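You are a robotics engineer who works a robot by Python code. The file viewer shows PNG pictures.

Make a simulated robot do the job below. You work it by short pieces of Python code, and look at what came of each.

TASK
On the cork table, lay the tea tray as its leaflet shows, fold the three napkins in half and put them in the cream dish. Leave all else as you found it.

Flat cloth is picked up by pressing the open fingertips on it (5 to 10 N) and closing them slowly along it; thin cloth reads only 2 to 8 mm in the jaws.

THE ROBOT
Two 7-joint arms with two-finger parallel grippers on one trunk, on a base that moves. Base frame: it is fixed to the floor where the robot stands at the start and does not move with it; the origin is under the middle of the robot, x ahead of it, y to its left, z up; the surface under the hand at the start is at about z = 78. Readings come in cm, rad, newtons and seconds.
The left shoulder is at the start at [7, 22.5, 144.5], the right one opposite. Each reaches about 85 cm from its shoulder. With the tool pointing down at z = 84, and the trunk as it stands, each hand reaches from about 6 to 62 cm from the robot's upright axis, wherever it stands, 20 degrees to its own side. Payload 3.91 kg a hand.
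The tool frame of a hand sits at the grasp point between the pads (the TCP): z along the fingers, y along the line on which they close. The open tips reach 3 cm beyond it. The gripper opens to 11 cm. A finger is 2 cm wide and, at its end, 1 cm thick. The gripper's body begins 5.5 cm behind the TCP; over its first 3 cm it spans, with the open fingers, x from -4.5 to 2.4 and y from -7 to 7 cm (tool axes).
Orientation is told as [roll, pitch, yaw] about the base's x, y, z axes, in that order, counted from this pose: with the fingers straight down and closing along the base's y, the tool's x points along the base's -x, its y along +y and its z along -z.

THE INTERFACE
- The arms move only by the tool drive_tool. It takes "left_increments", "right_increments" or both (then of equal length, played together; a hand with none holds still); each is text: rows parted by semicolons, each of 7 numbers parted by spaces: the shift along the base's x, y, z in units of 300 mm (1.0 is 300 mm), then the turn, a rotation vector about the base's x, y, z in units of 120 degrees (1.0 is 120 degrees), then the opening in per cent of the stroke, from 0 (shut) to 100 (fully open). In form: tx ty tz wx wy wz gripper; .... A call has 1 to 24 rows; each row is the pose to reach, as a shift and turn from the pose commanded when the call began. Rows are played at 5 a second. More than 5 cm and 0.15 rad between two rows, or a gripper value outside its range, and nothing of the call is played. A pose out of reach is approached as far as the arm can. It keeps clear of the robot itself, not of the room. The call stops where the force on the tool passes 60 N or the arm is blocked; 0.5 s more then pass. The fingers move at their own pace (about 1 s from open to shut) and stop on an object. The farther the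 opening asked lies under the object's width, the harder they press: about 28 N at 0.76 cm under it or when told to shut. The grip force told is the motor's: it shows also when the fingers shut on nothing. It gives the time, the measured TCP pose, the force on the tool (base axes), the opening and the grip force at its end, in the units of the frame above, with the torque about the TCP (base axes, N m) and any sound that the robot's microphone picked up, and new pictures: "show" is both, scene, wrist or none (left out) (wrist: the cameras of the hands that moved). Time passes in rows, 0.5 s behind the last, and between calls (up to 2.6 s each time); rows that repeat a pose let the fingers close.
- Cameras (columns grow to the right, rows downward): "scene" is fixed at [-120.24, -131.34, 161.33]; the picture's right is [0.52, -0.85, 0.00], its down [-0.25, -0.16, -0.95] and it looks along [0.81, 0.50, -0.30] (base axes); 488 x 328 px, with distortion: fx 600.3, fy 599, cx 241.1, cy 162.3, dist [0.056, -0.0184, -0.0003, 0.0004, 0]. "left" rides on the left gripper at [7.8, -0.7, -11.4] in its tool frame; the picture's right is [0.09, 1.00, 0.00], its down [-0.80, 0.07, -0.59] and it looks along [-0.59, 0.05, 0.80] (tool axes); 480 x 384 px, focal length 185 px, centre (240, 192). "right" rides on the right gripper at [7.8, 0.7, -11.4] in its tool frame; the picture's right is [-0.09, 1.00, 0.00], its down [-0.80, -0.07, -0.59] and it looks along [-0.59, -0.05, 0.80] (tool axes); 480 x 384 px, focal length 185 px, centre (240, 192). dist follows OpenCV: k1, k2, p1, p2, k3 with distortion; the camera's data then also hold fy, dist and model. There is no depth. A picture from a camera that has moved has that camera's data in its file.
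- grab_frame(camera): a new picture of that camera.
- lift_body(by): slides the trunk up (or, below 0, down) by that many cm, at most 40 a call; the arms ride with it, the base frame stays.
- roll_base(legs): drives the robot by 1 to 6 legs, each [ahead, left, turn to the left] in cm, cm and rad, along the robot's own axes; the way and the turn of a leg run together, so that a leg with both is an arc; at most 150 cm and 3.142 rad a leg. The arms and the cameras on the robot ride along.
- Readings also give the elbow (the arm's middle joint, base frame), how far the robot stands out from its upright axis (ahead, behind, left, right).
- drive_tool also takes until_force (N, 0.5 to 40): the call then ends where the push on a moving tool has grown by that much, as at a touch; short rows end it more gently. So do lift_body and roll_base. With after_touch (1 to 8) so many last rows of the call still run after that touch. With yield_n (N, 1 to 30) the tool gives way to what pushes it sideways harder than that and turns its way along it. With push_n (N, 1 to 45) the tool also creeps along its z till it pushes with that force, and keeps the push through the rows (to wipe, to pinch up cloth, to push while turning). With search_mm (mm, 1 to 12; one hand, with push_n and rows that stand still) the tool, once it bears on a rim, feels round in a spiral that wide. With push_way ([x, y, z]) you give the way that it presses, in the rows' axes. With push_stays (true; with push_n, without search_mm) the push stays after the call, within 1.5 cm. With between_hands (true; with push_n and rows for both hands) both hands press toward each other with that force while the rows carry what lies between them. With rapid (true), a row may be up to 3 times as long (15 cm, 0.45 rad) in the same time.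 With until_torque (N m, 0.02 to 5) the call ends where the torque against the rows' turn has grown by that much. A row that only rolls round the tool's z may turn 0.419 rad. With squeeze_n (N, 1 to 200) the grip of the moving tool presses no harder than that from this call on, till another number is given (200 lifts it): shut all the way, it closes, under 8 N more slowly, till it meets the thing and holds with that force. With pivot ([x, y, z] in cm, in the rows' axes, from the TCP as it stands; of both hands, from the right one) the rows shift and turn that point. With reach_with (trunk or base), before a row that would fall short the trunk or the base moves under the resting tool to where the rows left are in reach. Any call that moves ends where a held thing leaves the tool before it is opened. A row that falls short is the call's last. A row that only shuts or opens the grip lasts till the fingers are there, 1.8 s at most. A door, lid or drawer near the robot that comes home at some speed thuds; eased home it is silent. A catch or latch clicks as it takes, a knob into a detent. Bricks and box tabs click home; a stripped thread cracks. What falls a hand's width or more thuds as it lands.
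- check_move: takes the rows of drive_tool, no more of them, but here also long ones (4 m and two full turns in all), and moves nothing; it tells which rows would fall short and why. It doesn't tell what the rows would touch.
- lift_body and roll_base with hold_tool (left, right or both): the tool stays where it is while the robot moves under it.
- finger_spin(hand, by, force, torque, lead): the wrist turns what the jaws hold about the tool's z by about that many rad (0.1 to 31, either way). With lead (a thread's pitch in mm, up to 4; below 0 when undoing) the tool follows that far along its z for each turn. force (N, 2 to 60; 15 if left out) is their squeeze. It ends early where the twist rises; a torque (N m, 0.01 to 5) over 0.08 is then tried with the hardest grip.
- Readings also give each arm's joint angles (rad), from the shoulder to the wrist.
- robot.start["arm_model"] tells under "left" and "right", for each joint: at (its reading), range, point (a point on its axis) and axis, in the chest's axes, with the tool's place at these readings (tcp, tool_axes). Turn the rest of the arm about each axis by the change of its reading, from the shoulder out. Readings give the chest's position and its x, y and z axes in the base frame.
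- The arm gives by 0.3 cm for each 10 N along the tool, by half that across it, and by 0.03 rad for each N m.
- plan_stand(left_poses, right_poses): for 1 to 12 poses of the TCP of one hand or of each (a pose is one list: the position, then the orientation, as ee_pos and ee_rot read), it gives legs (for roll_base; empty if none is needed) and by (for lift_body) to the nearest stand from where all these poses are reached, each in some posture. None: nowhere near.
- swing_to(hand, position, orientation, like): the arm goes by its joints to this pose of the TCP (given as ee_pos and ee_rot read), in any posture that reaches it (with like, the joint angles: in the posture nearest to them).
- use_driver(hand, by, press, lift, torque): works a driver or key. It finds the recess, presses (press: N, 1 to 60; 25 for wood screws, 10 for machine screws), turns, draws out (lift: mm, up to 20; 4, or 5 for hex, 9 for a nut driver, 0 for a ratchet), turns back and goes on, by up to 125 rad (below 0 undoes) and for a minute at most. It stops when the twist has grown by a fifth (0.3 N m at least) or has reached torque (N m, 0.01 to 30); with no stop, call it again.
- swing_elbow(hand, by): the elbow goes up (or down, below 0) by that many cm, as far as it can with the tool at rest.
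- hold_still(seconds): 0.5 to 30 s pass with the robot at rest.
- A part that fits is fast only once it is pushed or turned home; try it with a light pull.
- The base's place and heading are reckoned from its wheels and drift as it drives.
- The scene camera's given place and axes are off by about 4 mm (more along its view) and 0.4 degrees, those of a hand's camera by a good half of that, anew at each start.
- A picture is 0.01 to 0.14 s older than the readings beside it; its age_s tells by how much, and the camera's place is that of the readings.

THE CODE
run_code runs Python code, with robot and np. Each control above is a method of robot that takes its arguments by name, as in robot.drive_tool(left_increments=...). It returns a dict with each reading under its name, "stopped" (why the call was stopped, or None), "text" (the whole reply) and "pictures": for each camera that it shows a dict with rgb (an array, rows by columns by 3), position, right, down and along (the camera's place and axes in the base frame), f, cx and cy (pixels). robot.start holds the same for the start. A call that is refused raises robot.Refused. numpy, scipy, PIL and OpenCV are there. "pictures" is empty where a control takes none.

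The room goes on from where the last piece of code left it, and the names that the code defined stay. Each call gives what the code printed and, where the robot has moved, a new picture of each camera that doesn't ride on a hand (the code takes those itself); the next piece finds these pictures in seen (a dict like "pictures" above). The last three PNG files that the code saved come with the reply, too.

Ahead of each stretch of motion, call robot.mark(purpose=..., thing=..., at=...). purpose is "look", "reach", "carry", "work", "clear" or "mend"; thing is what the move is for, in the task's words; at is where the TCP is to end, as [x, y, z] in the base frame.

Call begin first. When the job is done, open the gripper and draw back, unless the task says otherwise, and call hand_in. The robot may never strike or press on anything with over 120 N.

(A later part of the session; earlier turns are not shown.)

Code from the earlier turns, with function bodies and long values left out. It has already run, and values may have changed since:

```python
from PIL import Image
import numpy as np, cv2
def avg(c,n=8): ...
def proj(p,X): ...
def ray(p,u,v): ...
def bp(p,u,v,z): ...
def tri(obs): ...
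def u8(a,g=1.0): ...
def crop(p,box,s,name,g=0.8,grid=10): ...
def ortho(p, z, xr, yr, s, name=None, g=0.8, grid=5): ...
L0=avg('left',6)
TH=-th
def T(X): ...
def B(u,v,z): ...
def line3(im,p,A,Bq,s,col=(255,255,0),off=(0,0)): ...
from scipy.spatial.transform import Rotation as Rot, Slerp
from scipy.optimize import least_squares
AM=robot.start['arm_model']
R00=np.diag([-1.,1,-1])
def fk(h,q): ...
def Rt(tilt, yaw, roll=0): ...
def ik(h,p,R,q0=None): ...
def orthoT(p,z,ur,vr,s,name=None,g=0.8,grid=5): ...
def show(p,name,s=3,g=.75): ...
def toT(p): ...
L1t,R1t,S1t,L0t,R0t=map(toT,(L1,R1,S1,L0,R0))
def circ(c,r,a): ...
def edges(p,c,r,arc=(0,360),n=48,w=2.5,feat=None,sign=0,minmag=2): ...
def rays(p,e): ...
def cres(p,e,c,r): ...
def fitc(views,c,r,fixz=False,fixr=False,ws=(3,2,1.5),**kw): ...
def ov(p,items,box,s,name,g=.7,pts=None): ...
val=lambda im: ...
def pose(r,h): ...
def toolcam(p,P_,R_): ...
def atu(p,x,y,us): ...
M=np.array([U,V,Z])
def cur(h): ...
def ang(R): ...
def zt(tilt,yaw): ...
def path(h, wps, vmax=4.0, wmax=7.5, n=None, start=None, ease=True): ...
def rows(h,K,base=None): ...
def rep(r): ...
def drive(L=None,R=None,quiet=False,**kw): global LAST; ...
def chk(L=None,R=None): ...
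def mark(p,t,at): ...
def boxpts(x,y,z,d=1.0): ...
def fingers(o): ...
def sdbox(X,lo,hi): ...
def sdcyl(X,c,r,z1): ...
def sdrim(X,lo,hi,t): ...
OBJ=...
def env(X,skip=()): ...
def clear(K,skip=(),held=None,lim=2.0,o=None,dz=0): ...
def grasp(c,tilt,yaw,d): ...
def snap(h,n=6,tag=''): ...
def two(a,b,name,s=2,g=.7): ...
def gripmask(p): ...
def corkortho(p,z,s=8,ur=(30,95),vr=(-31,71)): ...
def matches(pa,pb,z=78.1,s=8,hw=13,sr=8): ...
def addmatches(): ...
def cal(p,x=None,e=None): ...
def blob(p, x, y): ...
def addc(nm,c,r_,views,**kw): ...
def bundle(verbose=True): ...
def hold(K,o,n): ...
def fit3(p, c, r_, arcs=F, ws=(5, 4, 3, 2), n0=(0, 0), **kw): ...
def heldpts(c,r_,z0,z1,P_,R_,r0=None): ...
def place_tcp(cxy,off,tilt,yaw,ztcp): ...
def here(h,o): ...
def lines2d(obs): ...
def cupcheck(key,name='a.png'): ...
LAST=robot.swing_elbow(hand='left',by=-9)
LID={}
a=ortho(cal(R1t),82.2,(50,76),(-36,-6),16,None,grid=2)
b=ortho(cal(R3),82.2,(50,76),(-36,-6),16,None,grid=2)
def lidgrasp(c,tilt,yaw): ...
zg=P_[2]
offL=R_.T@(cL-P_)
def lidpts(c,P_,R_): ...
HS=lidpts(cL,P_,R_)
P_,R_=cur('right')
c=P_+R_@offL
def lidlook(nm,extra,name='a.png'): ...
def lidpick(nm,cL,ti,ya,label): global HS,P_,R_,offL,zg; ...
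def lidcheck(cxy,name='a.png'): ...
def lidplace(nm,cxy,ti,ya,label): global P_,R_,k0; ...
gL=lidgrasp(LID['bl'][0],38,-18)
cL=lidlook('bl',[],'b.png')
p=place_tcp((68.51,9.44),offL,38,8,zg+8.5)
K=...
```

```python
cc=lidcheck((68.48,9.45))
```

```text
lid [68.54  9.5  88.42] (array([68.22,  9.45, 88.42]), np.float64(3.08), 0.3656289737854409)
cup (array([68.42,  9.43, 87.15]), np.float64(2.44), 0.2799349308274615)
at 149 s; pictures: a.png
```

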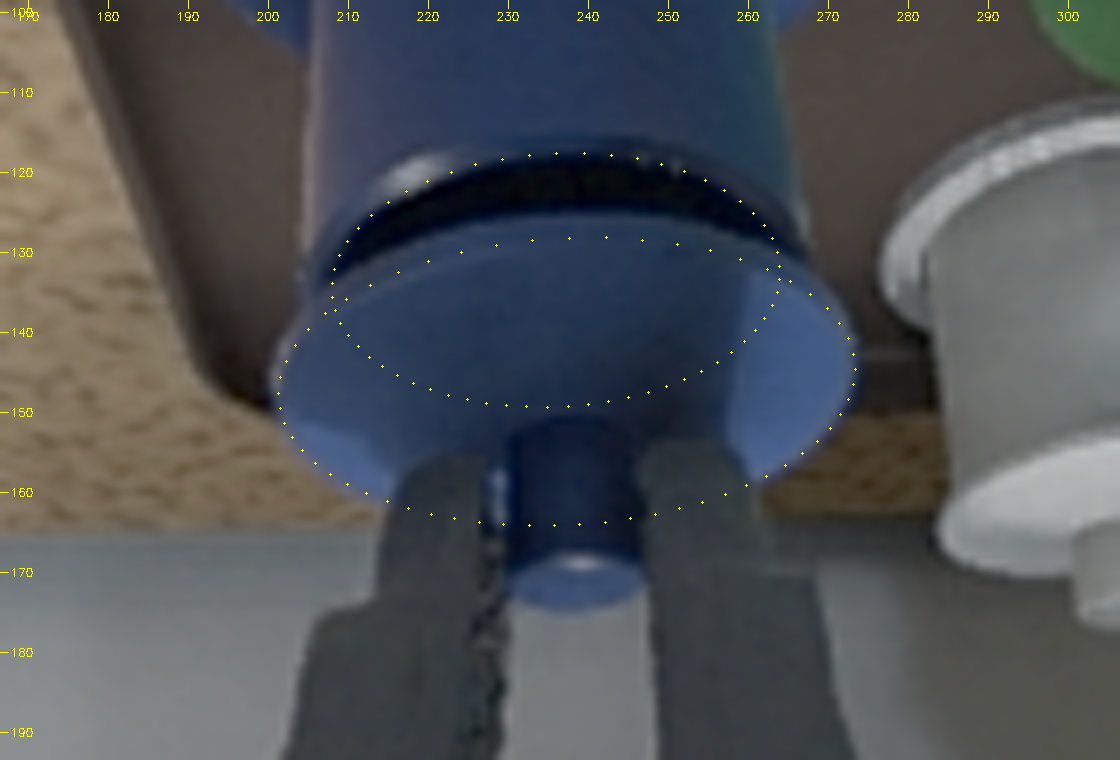

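```python
p=place_tcp((68.46,9.44),offL,38,8,zg+8.5-.12)
mark('carry','blue lid onto the blue cup',p); drive(None,path('right',[(p,38,8,0)],vmax=.8),until_force=7)
P_,R_=cur('right'); c=P_+R_@offL; print(c); assert c[2]<87.6
OBJ['bl']=(c[:2],3.1,87.65); k0=here('right',3.6)
K1=np.vstack([k0,path('right',[(P_-3.4*zt(33,8),38,8,3.8)],start=k0[0],vmax=2.5)])
mark('clear','blue lid',K1[-1]); drive(None,K1,quiet=True)
R13=snap('right',6); R13['use']=0; c[2]=87.45; print(fit3(cal(R13),c,3.08,ws=(3,2,2))[:3]); show(R13,'b.png',2)
for q,h,rr in((L0t,'left',robot.start),(R0t,'right',robot.start)): q['h']=h; q['tool']=pose(rr,h); q['w']=11
a=ortho(cal(L0t),78.25,(28,64),(-34,74),13,None,grid=2); b=ortho(cal(R0t),78.25,(28,64),(-34,74),13,None,grid=2); c=ortho(cal(L1t),78.25,(50,64),(-34,74),13,None,grid=2)
Image.fromarray(np.vstack([a,b,c])).save('a.png')
S3=snap('scene',12); crop(S3,(90,140,330,270),6,'c.png',g=.7)
```

```text
left [56.98 53.01 95.97] [25.32  0.17 -0.17] F [-0.32  0.84 -3.2 ] w 8.42 g 0.1 q [-0.408, 0.592, 0.391, 2.262, -1.447, -0.883, 1.583]
right [66.91  9.24 91.11] [38.22  7.96  0.11] F [-2.05 -1.09  2.3 ] w 1.46 g 14.4 q [-0.096, 0.504, -0.59, 2.026, 0.07, -1.089, 0.585]
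t 150.0 chest z 132.05 stopped None ["right joints allow a turn about the tool's z of: [1.745, -5.76]"]
[68.45  9.47 87.45]
(array([68.37,  9.4 , 87.55]), array([0.01, 0.14]), 0.16)
at 152 s; pictures: scene, b.png, a.png, c.png
```

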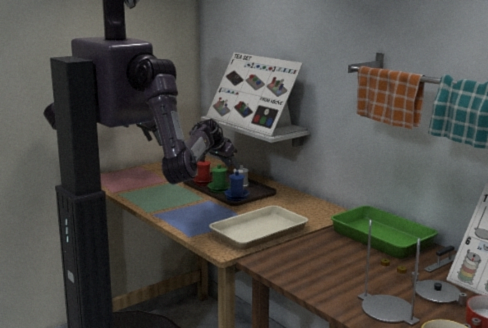

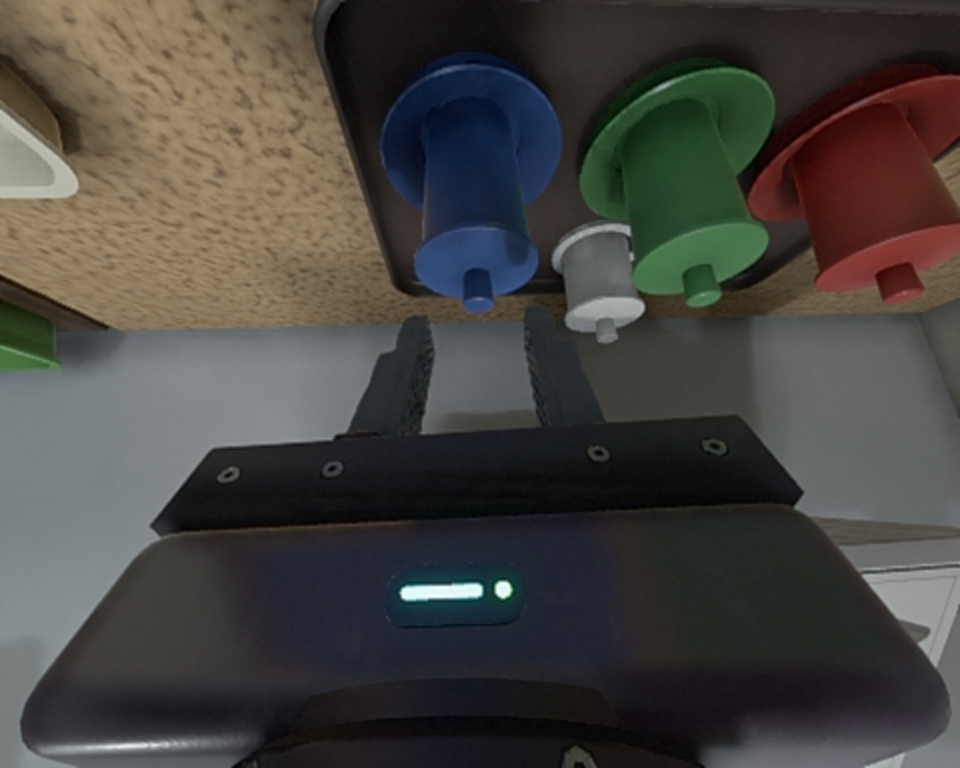

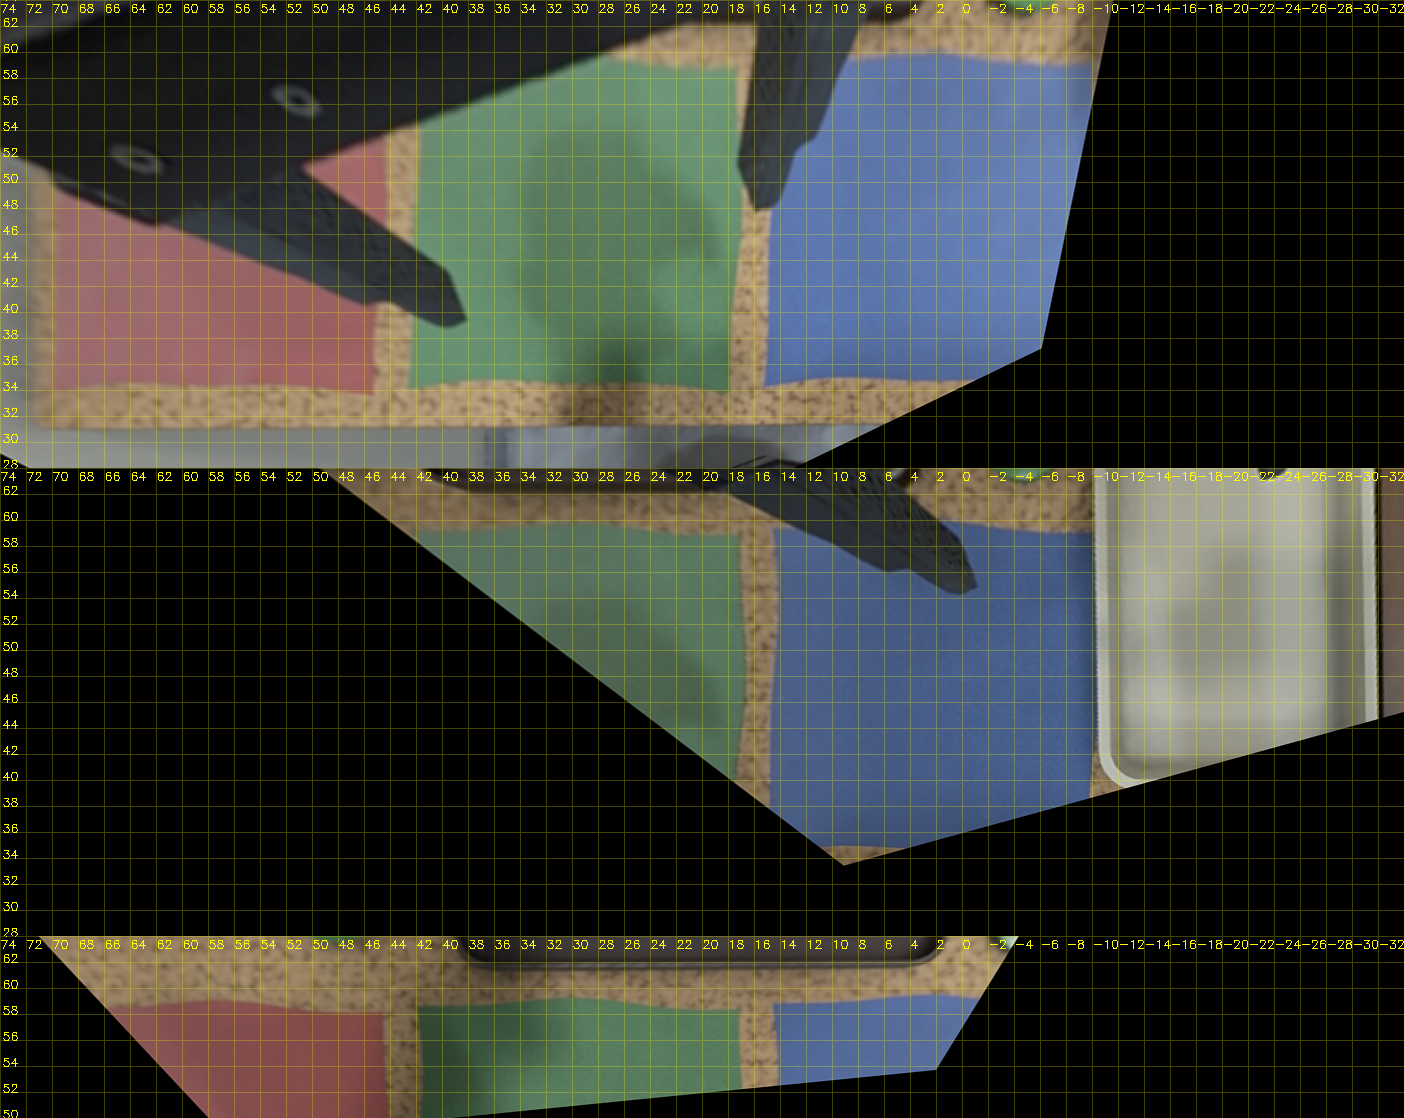

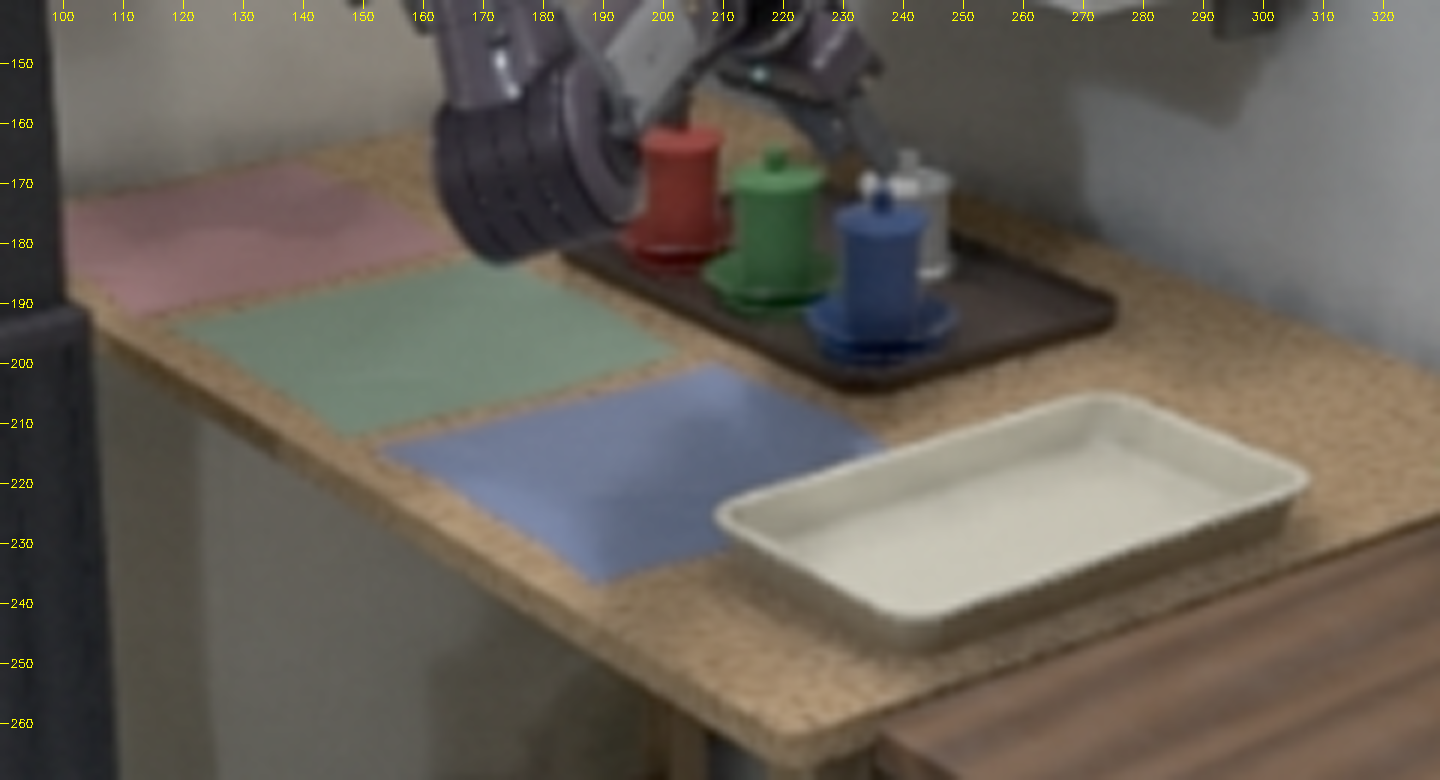

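```python
for z in(20,25,30): print('base front',z,bp(L0,700/3,62/3,z),bp(L0,600/3,55/3,z),bp(L0,810/3,5/3,z))
for x,y in((217.5,300),(234.5,300),(253,310),(268,310)): print('leg',atu(S3,x,y,(33,36,38)))
a=ortho(cal(R0t),81.8,(34,74),(-34,-6),20,None,grid=2); b=ortho(S3,81.8,(34,74),(-34,-6),20,None,grid=2); c=ortho(cal(R0t),78.45,(34,74),(-34,-6),20,None,grid=2)
Image.fromarray(np.hstack([a,b,c])).save('a.png')
def rel(stand,p,R):
    Rz=Rot.from_euler('z',stand[2],degrees=True).as_matrix()
    return Rz.T@(np.array(p,float)-[stand[0],stand[1],stand[3]]),Rz.T@R
def ik2(h,stand,p,R,q0=None):
    pr,Rr=rel(stand,p,R); m=AM[h]; lo,hi=np.array(m['range']).T; lo=lo.copy(); lo[5]=-1.62
    q0=np.array([0,.25,-.3 if True else 0,1.5,0,-1.3,0]) if q0 is None else q0
    W=np.array([.05,.3,.1,.05,.3,.05,.01])
    def f(q):
        P_,R_,_=fk(h,q); return np.r_[P_-pr,20*Rot.from_matrix(R_@Rr.T).as_rotvec(),W*(q-q0)]
    s=least_squares(f,np.clip(q0,lo+.03,hi-.03),bounds=(lo+.02,hi-.02),max_nfev=60)
    pts=fk(h,s.x)[2]@Rot.from_euler('z',stand[2],degrees=True).as_matrix().T+[stand[0],stand[1],stand[3]]
    return s.x,np.linalg.norm(s.fun[:6]),pts
def study(stand,items):
    print('stand',stand)
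    for nm,pl,pr,att in items:
        ql,el,a=ik2('left',stand,pl,Rt(*att)); qr,er,b=ik2('right',stand,pr,Rt(*att))
        print(f'  {nm:8s} L {el:.1f}',ql,a[3],f'| R {er:.1f}',qr,b[3])
DISH=[('rim',(64.6,-10,93),(44.8,-10,93),(0,0,0)),('lay',(64.6,-24,82.3),(44.8,-24,82.3),(0,0,0)),('lay20',(64.6,-25,82.3),(44.8,-25,82.3),(0,0,20))]
BLUE=[('b-side',(46.4,12.2,81),(46.4,-7.6,81),(0,90,0)),('b-sideup',(46.4,12.2,93),(46.4,-7.6,93),(0,90,0)),('b-line',(56.3,2.3,81),(36.5,2.3,81),(0,0,0)),('b-lineup',(56.3,2.3,93),(36.5,2.3,93),(0,0,0))]
for st in[(18,2,-35,138),(14,0,-40,136),(12,-2,-35,134)]: study(st,DISH+BLUE)
print(zt(0,0),Rt(0,0,20)[:,2])
```

```text
base front 20 [25.94  5.61 20.  ] [26.34 -6.06 20.  ] [20.16 17.61 20.  ]
base front 25 [26.48  5.79 25.  ] [26.86 -5.22 25.  ] [21.03 17.11 25.  ]
base front 30 [27.03  5.97 30.  ] [27.38 -4.38 30.  ] [21.9  16.61 30.  ]
leg [array([ 33.  , -26.77,  62.58]), array([ 36.  , -22.59,  59.6 ]), array([ 38.  , -19.81,  57.61])]
leg [array([ 33.  , -35.67,  66.65]), array([ 36.  , -31.77,  63.79]), array([ 38.  , -29.16,  61.89])]
leg [array([ 33.  , -44.6 ,  67.43]), array([ 36.  , -40.96,  64.6 ]), array([ 38.  , -38.53,  62.71])]
leg [array([ 33.  , -51.29,  70.61]), array([ 36.  , -47.85,  67.87]), array([ 38.  , -45.56,  66.05])]
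stand (18, 2, -35, 138)
  rim      L 2.4 [-0.04  0.01 -0.15  1.74  0.   -1.6   0.76] [ 37.08  16.04 107.97] | R 2.3 [-0.09  0.11 -0.89  1.85 -0.   -1.6   0.29] [  8.37 -20.77 108.07]
  lay      L 0.0 [ 0.44 -0.14 -0.33  0.86 -0.07 -1.32  1.03] [ 45.33   4.5  112.06] | R 0.0 [-0.09  0.05 -0.49  1.54 -0.02 -1.44 -0.09] [  9.59 -20.12 108.  ]
  lay20    L 1.0 [ 0.86 -0.32 -0.46  0.12 -0.   -1.3   1.12] [ 48.92  -4.69 121.07] | R 0.0 [-0.08 -0.29  0.    1.44 -0.01 -1.57 -0.6 ] [ 15.17 -13.05 109.2 ]
  b-side   L 0.0 [-0.84  0.03  0.08  1.99 -0.2  -1.14  2.33] [ 19.74  29.7  116.57] | R 0.0 [ 0.02 -0.02 -0.95  1.37 -0.03 -1.4  -1.21] [ 13.29 -19.33 108.12]
  b-sideup L 0.0 [-0.99 -0.14  0.08  2.4   0.07 -1.4   1.95] [ 14.51  26.94 120.05] | R 2.4 [-0.04  0.05 -0.95  1.77 -0.   -1.6  -1.23] [ 10.6  -20.11 107.98]
  b-line   L 0.0 [-0.41  0.02 -0.01  1.76 -0.05 -1.35  0.67] [ 28.34  22.89 109.7 ] | R 0.0 [-0.02  0.09 -1.32  1.5  -0.01 -1.4   0.72] [  9.93 -20.72 107.99]
  b-lineup L 1.1 [-0.5   0.01 -0.01  2.15  0.   -1.6   0.62] [ 26.18  24.11 110.7 ] | R 2.3 [-0.05  0.18 -1.32  1.89 -0.   -1.6   0.71] [  7.75 -22.54 108.21]
stand (14, 0, -40, 136)
  rim      L 3.3 [-0.07 -0.    0.06  1.81  0.   -1.6   0.64] [ 33.65  13.01 105.95] | R 3.2 [ 0.02 -0.04 -0.97  1.69 -0.   -1.6   0.28] [  7.95 -20.46 106.18]
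  lay      L 0.0 [ 0.38 -0.06 -0.16  1.03 -0.05 -1.41  0.92] [ 42.16   3.15 108.97] | R 0.0 [ 0.07 -0.05 -0.63  1.4  -0.03 -1.49 -0.04] [  9.17 -21.77 106.33]
  lay20    L 0.0 [ 0.72 -0.12 -0.4   0.48 -0.03 -1.5   1.08] [ 46.92  -3.82 115.04] | R 0.0 [ 0.03 -0.32 -0.15  1.32 -0.02 -1.58 -0.48] [ 13.13 -16.02 107.71]
  b-side   L 0.0 [-0.77 -0.29  0.44  2.04 -0.3  -1.22  2.04] [ 14.14  19.1  113.87] | R 0.0 [ 0.12 -0.19 -1.    1.2  -0.04 -1.42 -1.22] [ 12.92 -18.84 107.26]
  b-sideup L 0.0 [-0.86 -0.38  0.28  2.43  0.34 -1.51  1.45] [ 11.39  17.76 116.26] | R 3.0 [ 0.07 -0.11 -1.01  1.6  -0.   -1.6  -1.25] [ 10.27 -19.54 106.57]
  b-line   L 0.0 [-0.4  -0.1   0.24  1.82 -0.03 -1.41  0.47] [ 24.52  17.5  107.69] | R 0.0 [ 0.02 -0.07 -1.34  1.38 -0.02 -1.45  0.65] [  8.05 -18.94 106.28]
  b-lineup L 2.0 [-0.5  -0.12  0.22  2.2   0.   -1.6   0.44] [ 21.92  18.63 108.86] | R 3.3 [-0.01  0.02 -1.34  1.77 -0.   -1.6   0.64] [  5.62 -20.67 106.01]
stand (12, -2, -35, 134)
  rim      L 4.2 [ 0.    0.    0.02  1.78 -0.   -1.6   0.59] [ 32.14  11.54 104.03] | R 4.1 [ 0.03 -0.05 -0.95  1.72 -0.   -1.6   0.34] [  8.21 -22.85 104.23]
  lay      L 0.0 [ 0.44 -0.08 -0.19  1.   -0.04 -1.44  0.86] [ 40.56   2.06 107.83] | R 0.0 [ 0.06 -0.04 -0.61  1.47 -0.01 -1.54  0.02] [  8.87 -24.14 104.3 ]
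  lay20    L 0.0 [ 0.79 -0.16 -0.42  0.42 -0.04 -1.5   1.03] [ 45.32  -4.67 114.59] | R 0.1 [ 0.07 -0.31  0.01  1.33 -0.75 -1.6   0.19] [ 13.19 -18.88 105.74]
  b-side   L 0.0 [-0.65 -0.35  0.46  2.06 -0.1  -1.34  1.7 ] [ 11.92  13.98 110.3 ] | R 0.0 [ 0.14 -0.21 -0.97  1.22 -0.03 -1.47 -1.16] [ 13.3  -20.81 105.48]
  b-sideup L 0.5 [-0.75 -0.38  0.39  2.44  0.07 -1.6   1.58] [  9.88  14.27 112.05] | R 3.9 [ 0.08 -0.13 -0.98  1.62 -0.   -1.6  -1.19] [ 10.62 -21.73 104.7 ]
  b-line   L 0.0 [-0.32 -0.07  0.22  1.81  0.   -1.49  0.38] [ 23.16  15.62 104.97] | R 0.0 [ 0.03 -0.12 -1.3   1.38 -0.02 -1.5   0.71] [  8.97 -20.54 104.53]
  b-lineup L 3.3 [-0.44 -0.1   0.21  2.19  0.   -1.6   0.38] [ 20.01  16.91 106.1 ] | R 4.2 [ 0.   -0.02 -1.3   1.77 -0.   -1.6   0.69] [  6.51 -22.5  104.09]
[ 0.  0. -1.] [ 0.    0.34 -0.94]
at 152 s; pictures: a.png
```

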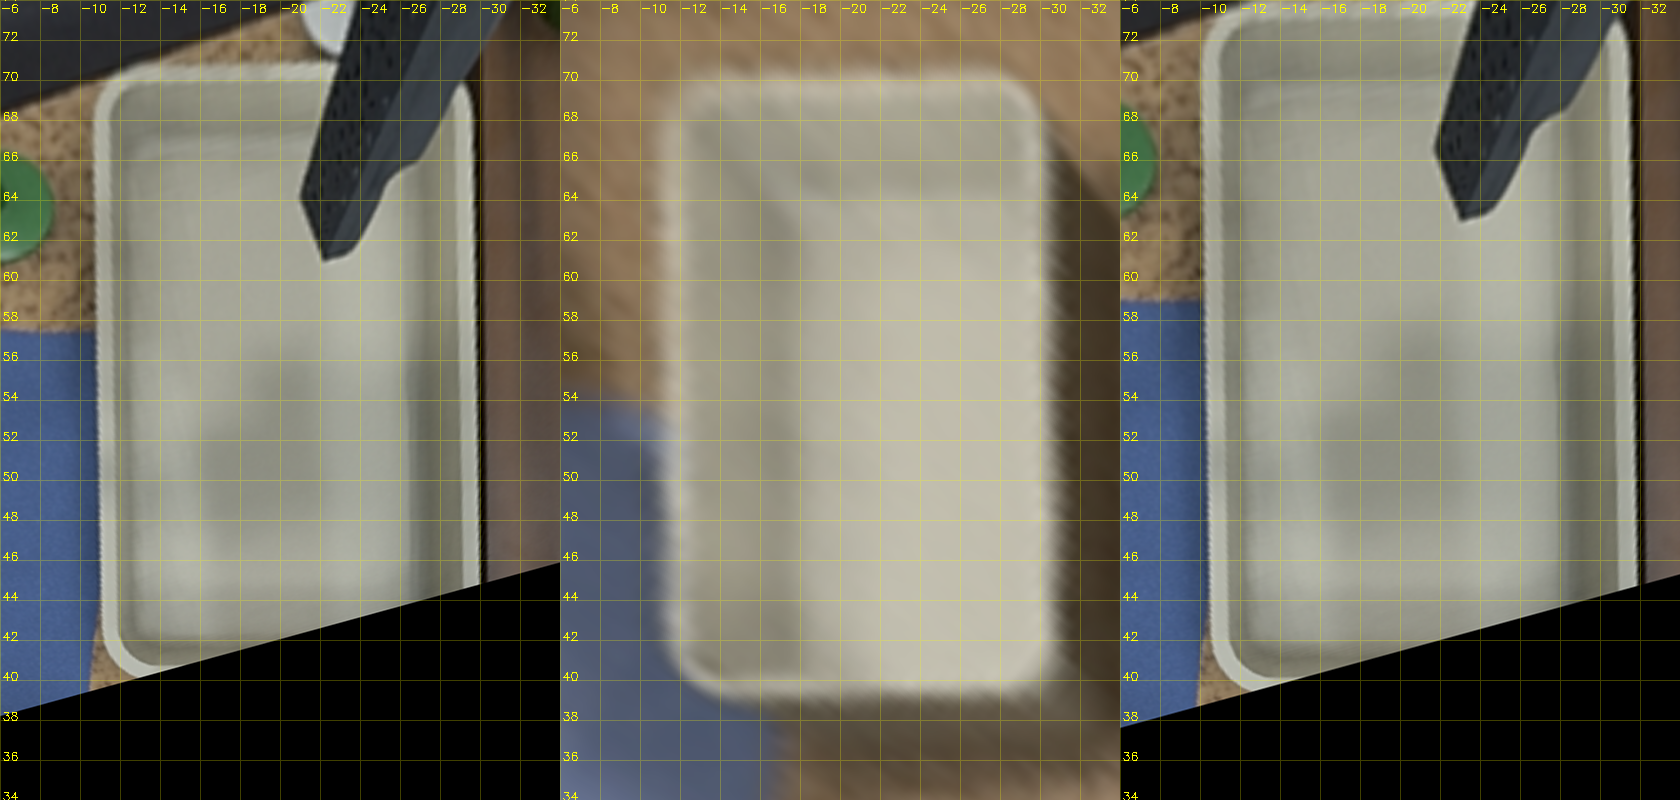

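```python
def stand_now():
    x,y,h=LAST['robot x, y, heading']; p=T([x,y,0]); return np.array([p[0],p[1],np.degrees(h-TH),LAST['chest position'][2]])
def emu(stand,seq,verbose=True):
    # seq: list of (pl,attl,pr,attr,open) in the table frame, as seen from `stand`
    s0=stand_now(); Rz=Rot.from_euler('z',s0[2],degrees=True).as_matrix(); out={}
    for h,ip in(('left',0),('right',2)):
        K=[]
        for s in seq:
            pr,Rr=rel(stand,s[ip],Rt(*s[ip+1])); a=ang(Rz@Rr); K.append(np.r_[Rz@pr+[s0[0],s0[1],s0[3]],a[0],a[1],s[4],a[2]])
        out[h+'_increments']=rows(h,K)
    t=robot.check_move(**out)['text']
    if verbose: print(stand,t)
    return t
A0=(0,0,0)
def line(uc,v,z,sp=19.8,att=A0,o=1): return ((uc+sp/2,v,z),att,(uc-sp/2,v,z),att,o)
def pair(c,psi,z,sp=19.8,o=1,roll=0):
    d=np.array([np.cos(np.radians(psi)),np.sin(np.radians(psi))])*sp/2
    return ((c[0]+d[0],c[1]+d[1],z),(0,psi,roll),(c[0]-d[0],c[1]-d[1],z),(0,psi,roll),o)
print(stand_now())
seq=[line(46.4,2.3,90,o=4),line(46.4,2.3,81,o=4),line(46.4,2.3,92),line(55,-6,92),line(55,-15,91),line(55,-24,82.3),line(55,-25,90,o=3)]
for st in[(18,2,-35,142),(18,2,-45,142),(20,4,-45,142),(16,0,-50,142),(20,4,-55,142),(24,6,-50,143)]: emu(st,seq)
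```

```text
[ 20.82  20.75   0.46 132.04]
(18, 2, -35, 142) every row is in reach
(18, 2, -45, 142) every row is in reach
(20, 4, -45, 142) every row is in reach
(16, 0, -50, 142) right hand would fall short: row 2, 4, 5 (row 2: the arm would meet the robot's body; short by 2.1 cm and 0.0 rad; another posture of the arm reaches the last pose; with reach_with the robot looks for a place from which the rows are in reach)
(20, 4, -55, 142) every row is in reach
(24, 6, -50, 143) every row is in reach
at 152 s; pictures: scene
```

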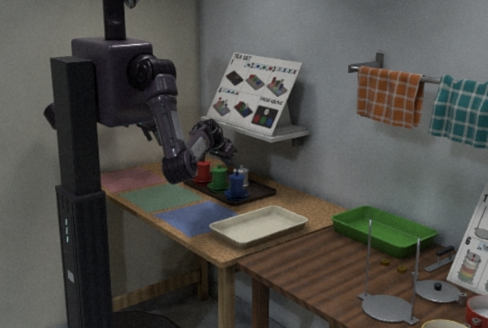

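```python
def short(t): return t[:230]
for st in[(18,2,-40,142),(20,4,-42,142),(21,3,-40,143)]:
    for ro in(15,25):
        s=[line(46.4,2.3,90,o=4),line(46.4,2.3,81,o=4),line(46.4,2.3,94),line(55,-6,94),line(55,-15,92),line(55,-25,82.3,att=(0,0,ro)),line(55,-28,88,att=(0,0,ro),o=3)]
        print(st,ro,short(emu(st,s,False)))
study((20,3,-40,142),DISH+BLUE[2:])
for nm,vc,sts in(('green',29.7,[(14,26,0,142),(16,24,-15,142),(18,18,-10,142),(16,14,0,142)]),('red',57.2,[(12,32,10,142),(14,28,20,142),(18,34,0,142)])):
    for st in sts:
        s=[pair((46.4,vc),45,93,o=4),pair((46.4,vc),90,90,o=4),pair((46.4,vc),90,81,o=4),pair((46.4,vc),90,93),pair((46.4,vc-12),60,93),pair((48,vc-20),st[2]+40,93)]
        print(nm,st,short(emu(st,s,False)))
        study(st,[(nm,s[2][0],s[2][2],s[2][1]),(nm+'up',s[3][0],s[3][2],s[3][1])])
```

```text
(18, 2, -40, 142) 15 left hand would fall short: row 6 (row 6: the arm is stretched; short by 0.6 cm and 0.017 rad; another posture of the arm reaches the last pose; with reach_with the robot looks for a place from which the rows are in reach)
(18, 2, -40, 142) 25 left hand would fall short: row 6, 7 (row 6: the arm is stretched; short by 2.2 cm and 0.07 rad; the last pose is in reach with the trunk moved by -15.0 cm; with reach_with the robot looks for a place from which the rows are in re
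(20, 4, -42, 142) 15 left hand would fall short: row 6 (row 6: the arm is stretched; short by 0.5 cm and 0.0 rad; another posture of the arm reaches the last pose; with reach_with the robot looks for a place from which the rows are in reach)
(20, 4, -42, 142) 25 left hand would fall short: row 6, 7 (row 6: the arm is stretched; short by 2.2 cm and 0.07 rad; the last pose is in reach with the trunk moved by -15.0 cm; with reach_with the robot looks for a place from which the rows are in re
(21, 3, -40, 143) 15 left hand would fall short: row 6 (row 6: the arm is stretched; short by 0.6 cm and 0.017 rad; another posture of the arm reaches the last pose; with reach_with the robot looks for a place from which the rows are in reach)
(21, 3, -40, 143) 25 left hand would fall short: row 6, 7 (row 6: the arm is stretched; short by 2.8 cm and 0.087 rad; the last pose is in reach with the trunk moved by -15.0 cm; with reach_with the robot looks for a place from which the rows are in r
stand (20, 3, -40, 142)
  rim      L 0.5 [-0.08  0.01 -0.11  1.7   0.   -1.6   0.8 ] [ 39.35  16.3  111.96] | R 0.5 [-0.07  0.09 -0.94  1.73 -0.   -1.6   0.24] [  9.41 -18.7  112.01]
  lay      L 0.0 [ 0.41 -0.11 -0.31  0.8  -0.08 -1.22  1.1 ] [ 47.53   4.4  115.48] | R 0.0 [-0.05  0.04 -0.54  1.39 -0.04 -1.33 -0.12] [ 10.77 -18.73 111.98]
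  lay20    L 1.5 [ 0.8  -0.27 -0.44  0.12 -0.   -1.23  1.17] [ 50.59  -4.82 123.42] | R 0.0 [-0.03 -0.27 -0.01  1.27 -0.06 -1.46 -0.61] [ 16.61 -13.12 113.06]
  b-line   L 0.0 [-0.46  0.04 -0.    1.68 -0.1  -1.22  0.81] [ 31.6   24.33 114.23] | R 0.0 [-0.02  0.09 -1.37  1.38  0.01 -1.29  0.67] [  9.92 -18.9  112.  ]
  b-lineup L 0.0 [-0.56  0.   -0.    2.09  0.04 -1.53  0.66] [ 28.67  25.19 115.52] | R 0.4 [-0.04  0.17 -1.37  1.79 -0.01 -1.6   0.68] [  8.08 -20.43 112.16]
green (14, 26, 0, 142) left hand would fall short: row 1, 2, 6 (row 1: joint 5, 7 at its end (1 is at the shoulder); short by 6.0 cm and 0.209 rad; the last pose is in reach with the trunk moved by -20.0 cm; with reach_with the robot looks for a place f
stand (14, 26, 0, 142)
  green    L 0.0 [-0.26  0.11 -0.33  1.55 -0.04 -1.27  1.96] [ 14.66  51.11 112.65] | R 0.0 [-0.15  0.1  -0.56  1.46 -0.04 -1.28 -0.97] [ 17.84   1.48 112.18]
  greenup  L 0.0 [-0.34  0.12 -0.32  1.95  0.02 -1.59  1.89] [ 12.38  51.5  113.24] | R 0.2 [-0.22  0.14 -0.55  1.87  0.   -1.6  -1.01] [ 15.71   0.53 112.54]
green (16, 24, -15, 142) left hand would fall short: row 1, 2 (row 1: joint 5, 7 at its end (1 is at the shoulder); short by 2.7 cm and 0.192 rad; another posture of the arm reaches the last pose; with reach_with the robot looks for a place from which the
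stand (16, 24, -15, 142)
  green    L 0.0 [-0.55  0.05 -0.01  1.73 -0.11 -1.18  1.97] [ 15.28  49.23 115.36] | R 0.0 [-0.01  0.02 -0.84  1.3  -0.04 -1.29 -0.96] [ 17.96   1.19 112.02]
  greenup  L 0.0 [-0.67 -0.01  0.01  2.15  0.03 -1.48  1.79] [ 11.79  48.28 117.17] | R 0.5 [-0.07  0.07 -0.83  1.72 -0.   -1.6  -1.  ] [ 15.72   0.12 112.  ]
green (18, 18, -10, 142) left hand would fall short: row 2 (row 2: joint 5, 7 at its end (1 is at the shoulder); short by 6.7 cm and 0.663 rad; another posture of the arm reaches the last pose; with reach_with the robot looks for a place from which the ro
stand (18, 18, -10, 142)
  green    L 0.0 [-0.57 -0.01  0.14  1.74 -0.17 -1.17  1.78] [ 14.09  41.59 115.7 ] | R 0.0 [ 0.    0.01 -0.95  1.29 -0.03 -1.29 -0.77] [ 22.17  -4.03 112.05]
  greenup  L 0.0 [-0.69 -0.12  0.15  2.16  0.04 -1.47  1.51] [ 10.8   38.72 117.65] | R 0.5 [-0.05  0.07 -0.94  1.7  -0.   -1.6  -0.8 ] [ 20.22  -5.56 111.99]
green (16, 14, 0, 142) left hand would fall short: row 2 (row 2: joint 5, 7 at its end (1 is at the shoulder); short by 5.4 cm and 0.541 rad; another posture of the arm reaches the last pose; with reach_with the robot looks for a place from which the ro
stand (16, 14, 0, 142)
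  green    L 0.0 [-0.39 -0.01  0.1   1.63 -0.1  -1.24  1.57] [ 13.12  36.63 113.48] | R 0.0 [ 0.03 -0.02 -0.87  1.25 -0.04 -1.28 -0.66] [ 24.74  -6.34 112.13]
  greenup  L 0.0 [-0.48 -0.05  0.1   2.03  0.05 -1.56  1.41] [ 10.69  35.26 114.43] | R 0.5 [-0.04  0.04 -0.87  1.67 -0.   -1.6  -0.7 ] [ 22.89  -8.04 111.99]
red (12, 32, 10, 142) every row is in reach
stand (12, 32, 10, 142)
  red      L 0.0 [-0.07  0.01  0.17  1.36 -0.07 -1.29  1.3 ] [ 14.28  55.94 111.96] | R 0.0 [ 0.2  -0.19 -0.8   0.96 -0.07 -1.23 -0.51] [ 28.42  19.25 113.76]
  redup    L 0.4 [-0.15 -0.03  0.17  1.77  0.01 -1.6   1.21] [ 12.2   54.54 112.06] | R 0.0 [ 0.12 -0.13 -0.8   1.42 -0.01 -1.6  -0.57] [ 26.48  17.25 112.91]
red (14, 28, 20, 142) every row is in reach
stand (14, 28, 20, 142)
  red      L 0.0 [ 0.04  0.02  0.07  1.23 -0.07 -1.28  1.21] [ 15.35  53.41 112.16] | R 0.0 [ 0.18 -0.15 -0.77  1.01 -0.06 -1.25 -0.38] [ 32.2   16.97 113.33]
  redup    L 0.5 [-0.04 -0.    0.08  1.66  0.01 -1.6   1.13] [ 13.29  51.87 111.97] | R 0.2 [ 0.1  -0.1  -0.76  1.46 -0.02 -1.6  -0.44] [ 30.58  14.79 112.63]
red (18, 34, 0, 142) left hand would fall short: row 4, 5, 6 (row 4: joint 5, 7 at its end (1 is at the shoulder); short by 2.0 cm and 0.0 rad; another posture of the arm reaches the last pose; with reach_with the robot looks for a place from which th
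stand (18, 34, 0, 142)
  red      L 0.0 [-0.37 -0.11  0.4   1.62 -0.14 -1.24  1.3 ] [ 15.62  54.13 113.42] | R 0.0 [ 0.12 -0.17 -1.02  1.04 -0.04 -1.25 -0.5 ] [ 29.2   18.47 113.15]
  redup    L 0.0 [-0.43 -0.19  0.38  2.03  0.07 -1.56  1.07] [ 13.89  51.72 114.34] | R 0.2 [ 0.06 -0.11 -1.01  1.49 -0.02 -1.6  -0.53] [ 27.53  16.41 112.52]
at 152 s; pictures: scene
```

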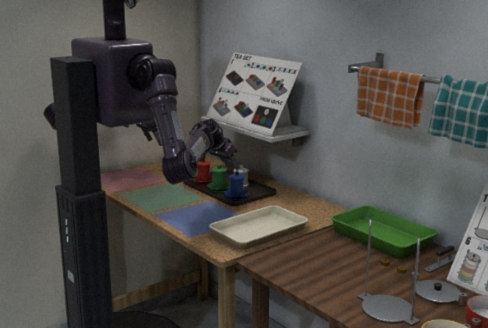

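```python
for st in[(19,3,-40,139),(19,3,-40,140.5)]:
    for ro in(12,20):
        s=[line(46.4,2.3,88,o=4),line(46.4,2.3,81,o=4),line(46.4,2.3,91.5),line(55,-8,91.5),line(55,-16,90),line(55,-24,82.3,att=(0,0,ro)),line(55,-27,84,att=(0,0,ro),o=2),line(55,-27,90,att=(0,0,0),o=3)]
        print(st,ro,short(emu(st,s,False)))
SD=(19,3,-40,139.5)
s0=stand_now(); s0[3]=SD[3]
def unrel(stand,pr,Rr):
    Rz=Rot.from_euler('z',stand[2],degrees=True).as_matrix(); return Rz@pr+[stand[0],stand[1],stand[3]],Rz@Rr
HOV={}
for h,p in(('left',(56.3,2.3,90)),('right',(36.5,2.3,90))):
    q,e,pts=ik2(h,SD,p,Rt(0,0),q0=np.array([0,.35,-.2 if h=='left' else -.9,1.6,0,-1.3,0])); HOV[h]=(*unrel(s0,*rel(SD,p,Rt(0,0))),q); print(h,q,e,pts[3],HOV[h][0],ang(HOV[h][1]))
    q1=np.array(LAST[h+'_joint angles']); K=[]
    for t in np.linspace(0,1,9):
        a,b,c=fk(h,q1+(q-q1)*t); a,b=unrel(s0,a,b); el=unrel(s0,c[3],np.eye(3))[0]; an=ang(b); K.append(np.r_[a,an[0],an[1],4,an[2]]); print('   ',a,an,el)
    clear(K,lim=5)
```

```text
(19, 3, -40, 139) 12 every row is in reach
(19, 3, -40, 139) 20 left hand would fall short: row 7 (row 7: the arm is stretched; short by 1.6 cm and 0.0 rad; another posture of the arm reaches the last pose; with reach_with the robot looks for a place from which the rows are in reach)
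(19, 3, -40, 140.5) 12 every row is in reach
(19, 3, -40, 140.5) 20 left hand would fall short: row 6, 7 (row 6: the arm is stretched; short by 0.6 cm and 0.017 rad; another posture of the arm reaches the last pose; with reach_with the robot looks for a place from which the rows are in reach)
left [-0.53 -0.01  0.02  2.05  0.04 -1.53  0.63] 0.0034811195009881593 [ 28.04  24.39 112.61] [49.66 44.42 90.  ] [-0.   40.46  0.  ]
    [ 56.49  53.15 103.63] [25.55  0.33 -0.21] [ 19.16  60.68 116.28]
    [ 57.97  52.23 102.43] [28.07  5.38 -1.76] [ 18.32  58.7  115.22]
    [ 58.8   51.71 101.06] [28.87 11.   -2.8 ] [ 17.51  56.62 114.33]
    [58.92 51.35 99.44] [27.89 16.77 -3.27] [ 16.74  54.46 113.6 ]
    [58.3  50.93 97.58] [25.18 22.36 -3.18] [ 16.02  52.22 113.05]
    [56.96 50.2  95.55] [20.86 27.55 -2.61] [ 15.36  49.94 112.68]
    [54.98 48.96 93.49] [15.1  32.28 -1.75] [ 14.76  47.61 112.48]
    [52.48 47.06 91.57] [ 8.08 36.56 -0.81] [ 14.25  45.25 112.46]
    [49.66 44.41 90.  ] [ 0.01 40.46  0.01] [ 13.82  42.89 112.61]
9 rows; near: {}
right [-0.03  0.14 -1.35  1.75 -0.   -1.6   0.66] 0.18449023335025666 [  7.81 -19.8  109.57] [34.59 31.57 90.  ] [-0.   40.46  0.  ]
    [ 64.57   9.05 101.6 ] [38.09  7.89 -0.26] [ 25.94 -16.1  113.25]
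    [61.48 12.61 98.44] [31.69  9.92  0.89] [ 26.05 -14.63 112.49]
    [58.03 16.15 95.84] [25.72 12.76  1.66] [ 26.18 -13.13 111.81]
    [54.3  19.55 93.79] [20.21 16.27  2.13] [ 26.31 -11.6  111.22]
    [50.38 22.7  92.25] [15.22 20.34  2.34] [ 26.46 -10.06 110.72]
    [46.36 25.53 91.15] [10.74 24.89  2.3 ] [ 26.61  -8.51 110.3 ]
    [42.33 27.97 90.45] [ 6.79 29.82  1.98] [ 26.77  -6.96 109.97]
    [38.37 29.99 90.06] [ 3.34 35.04  1.33] [ 26.93  -5.41 109.73]
    [34.59 31.56 89.91] [ 0.37 40.45  0.29] [ 27.1   -3.86 109.57]
9 rows; near: {}
at 152 s; pictures: scene
```

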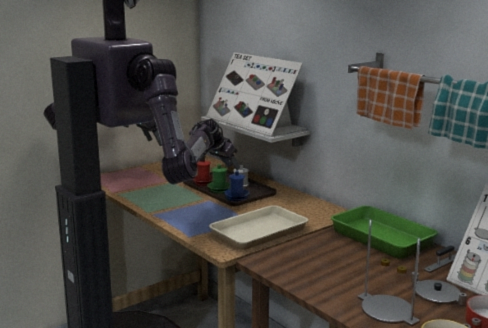

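```python
def swing(h,p,R,q):
    global LAST
    LAST=robot.swing_to(hand=h,position=[float(x) for x in M.T@p],orientation=[float(x) for x in Rot.from_matrix(M.T@R@R00).as_euler('xyz')],like=[float(x) for x in q]); rep(LAST)
def elb(): print('elbows',T(np.array(LAST['left_elbow'])),T(np.array(LAST['right_elbow'])),LAST['stands out'],'stand',stand_now())
def leg_to(st,s=None):
    s=stand_now() if s is None else s; t=np.radians(st[2]-s[2]); d=Rot.from_euler('z',-s[2],degrees=True).as_matrix()[:2,:2]@(np.array(st[:2])-s[:2])
    if abs(t)>1e-3: d=np.linalg.solve(np.array([[np.sin(t)/t,-(1-np.cos(t))/t],[(1-np.cos(t))/t,np.sin(t)/t]]),d)
    return [float(d[0]),float(d[1]),float(t)]
mark('reach','blue napkin',(56.3,2.3,90))
LAST=robot.lift_body(by=7.5); rep(LAST)
swing('left',*HOV['left']); elb()
```

```text
left [ 56.96  53.04 103.38] [25.21  0.28 -0.23] F [-0.99 -0.48 -1.6 ] w 8.42 g 0.1 q [-0.41, 0.586, 0.393, 2.26, -1.443, -0.885, 1.576]
right [ 65.09   8.94 101.32] [37.82  7.85 -0.23] F [-1.01 -0.16  2.3 ] w 3.85 g 0.0 q [-0.133, 0.539, -0.581, 2.142, 0.086, -1.168, 0.583]
t 153.2 chest z 139.58 stopped None []
left [49.64 44.47 89.98] [ 0.17 40.28 -0.11] F [-2.08  0.71  1.5 ] w 8.42 g 0.0 q [-0.553, -0.023, 0.037, 2.072, 0.021, -1.513, 0.63]
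right [ 65.09   8.89 101.38] [37.82  7.73 -0.11] F [-2.15 -2.52  1.9 ] w 3.85 g 0.1 q [-0.133, 0.536, -0.578, 2.145, 0.082, -1.173, 0.583]
t 156.3 chest z 139.47 stopped None []
elbows [ 13.64  42.5  112.9 ] [ 26.27 -16.21 113.2 ] [47.0, 26.0, 29.0, 44.0] stand [ 20.82  20.75   0.46 139.47]
at 156 s; pictures: scene
```

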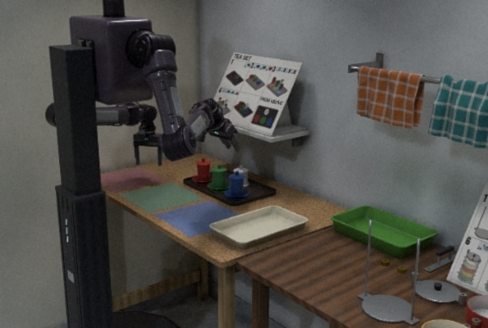

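```python
LN0=snap('left',4); LN0['use']=0
swing('right',*HOV['right']); elb()
RN0=snap('right',4); RN0['use']=0
lg=leg_to(SD); print(lg)
LAST=robot.roll_base(legs=[lg]); rep(LAST); elb()
LN1=snap('left',6); RN1=snap('right',6); LN1['use']=RN1['use']=0
two(LN1,RN1,'a.png')
a=ortho(cal(LN1),78.25,(28,66),(-24,26),14,None,grid=2); b=ortho(cal(RN1),78.25,(28,66),(-24,26),14,None,grid=2)
Image.fromarray(np.hstack([a,b])).save('b.png')
```

```text
left [49.69 44.51 90.  ] [ 0.11 40.28 -0.11] F [-3.08  1.09  0.5 ] w 8.42 g 0.1 q [-0.55, -0.021, 0.035, 2.07, 0.021, -1.517, 0.634]
right [34.62 31.62 90.04] [-0.11 40.45 -0.11] F [-0.66 -0.25 -2.4 ] w 3.85 g 0.1 q [-0.021, 0.133, -1.386, 1.749, 0.054, -1.616, 0.635]
t 158.8 chest z 139.47 stopped None []
elbows [ 13.73  42.54 112.9 ] [ 27.8   -3.78 109.5 ] [34.0, 26.0, 30.0, 30.0] stand [ 20.82  20.75   0.46 139.47]
[4.38176379238052, -17.679951570782926, -0.7060848682629931]
left [56.82  3.45 89.98] [ 0.11  0.86 -0.17] F [-0.61  0.2  -0.9 ] w 8.42 g 0.1 q [-0.55, -0.021, 0.035, 2.072, 0.021, -1.517, 0.634]
right [36.96  3.05 90.  ] [-0.17  1.09 -0.23] F [-1.08 -3.39 -0.7 ] w 3.85 g 0.1 q [-0.021, 0.133, -1.386, 1.749, 0.054, -1.616, 0.635]
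t 161.2 chest z 139.47 stopped None []
elbows [ 27.72  24.61 112.9 ] [  9.17 -20.16 109.5 ] [34.0, 26.0, 30.0, 30.0] stand [ 19.11   3.11 -38.73 139.47]
at 161 s; pictures: scene, a.png, b.png
```

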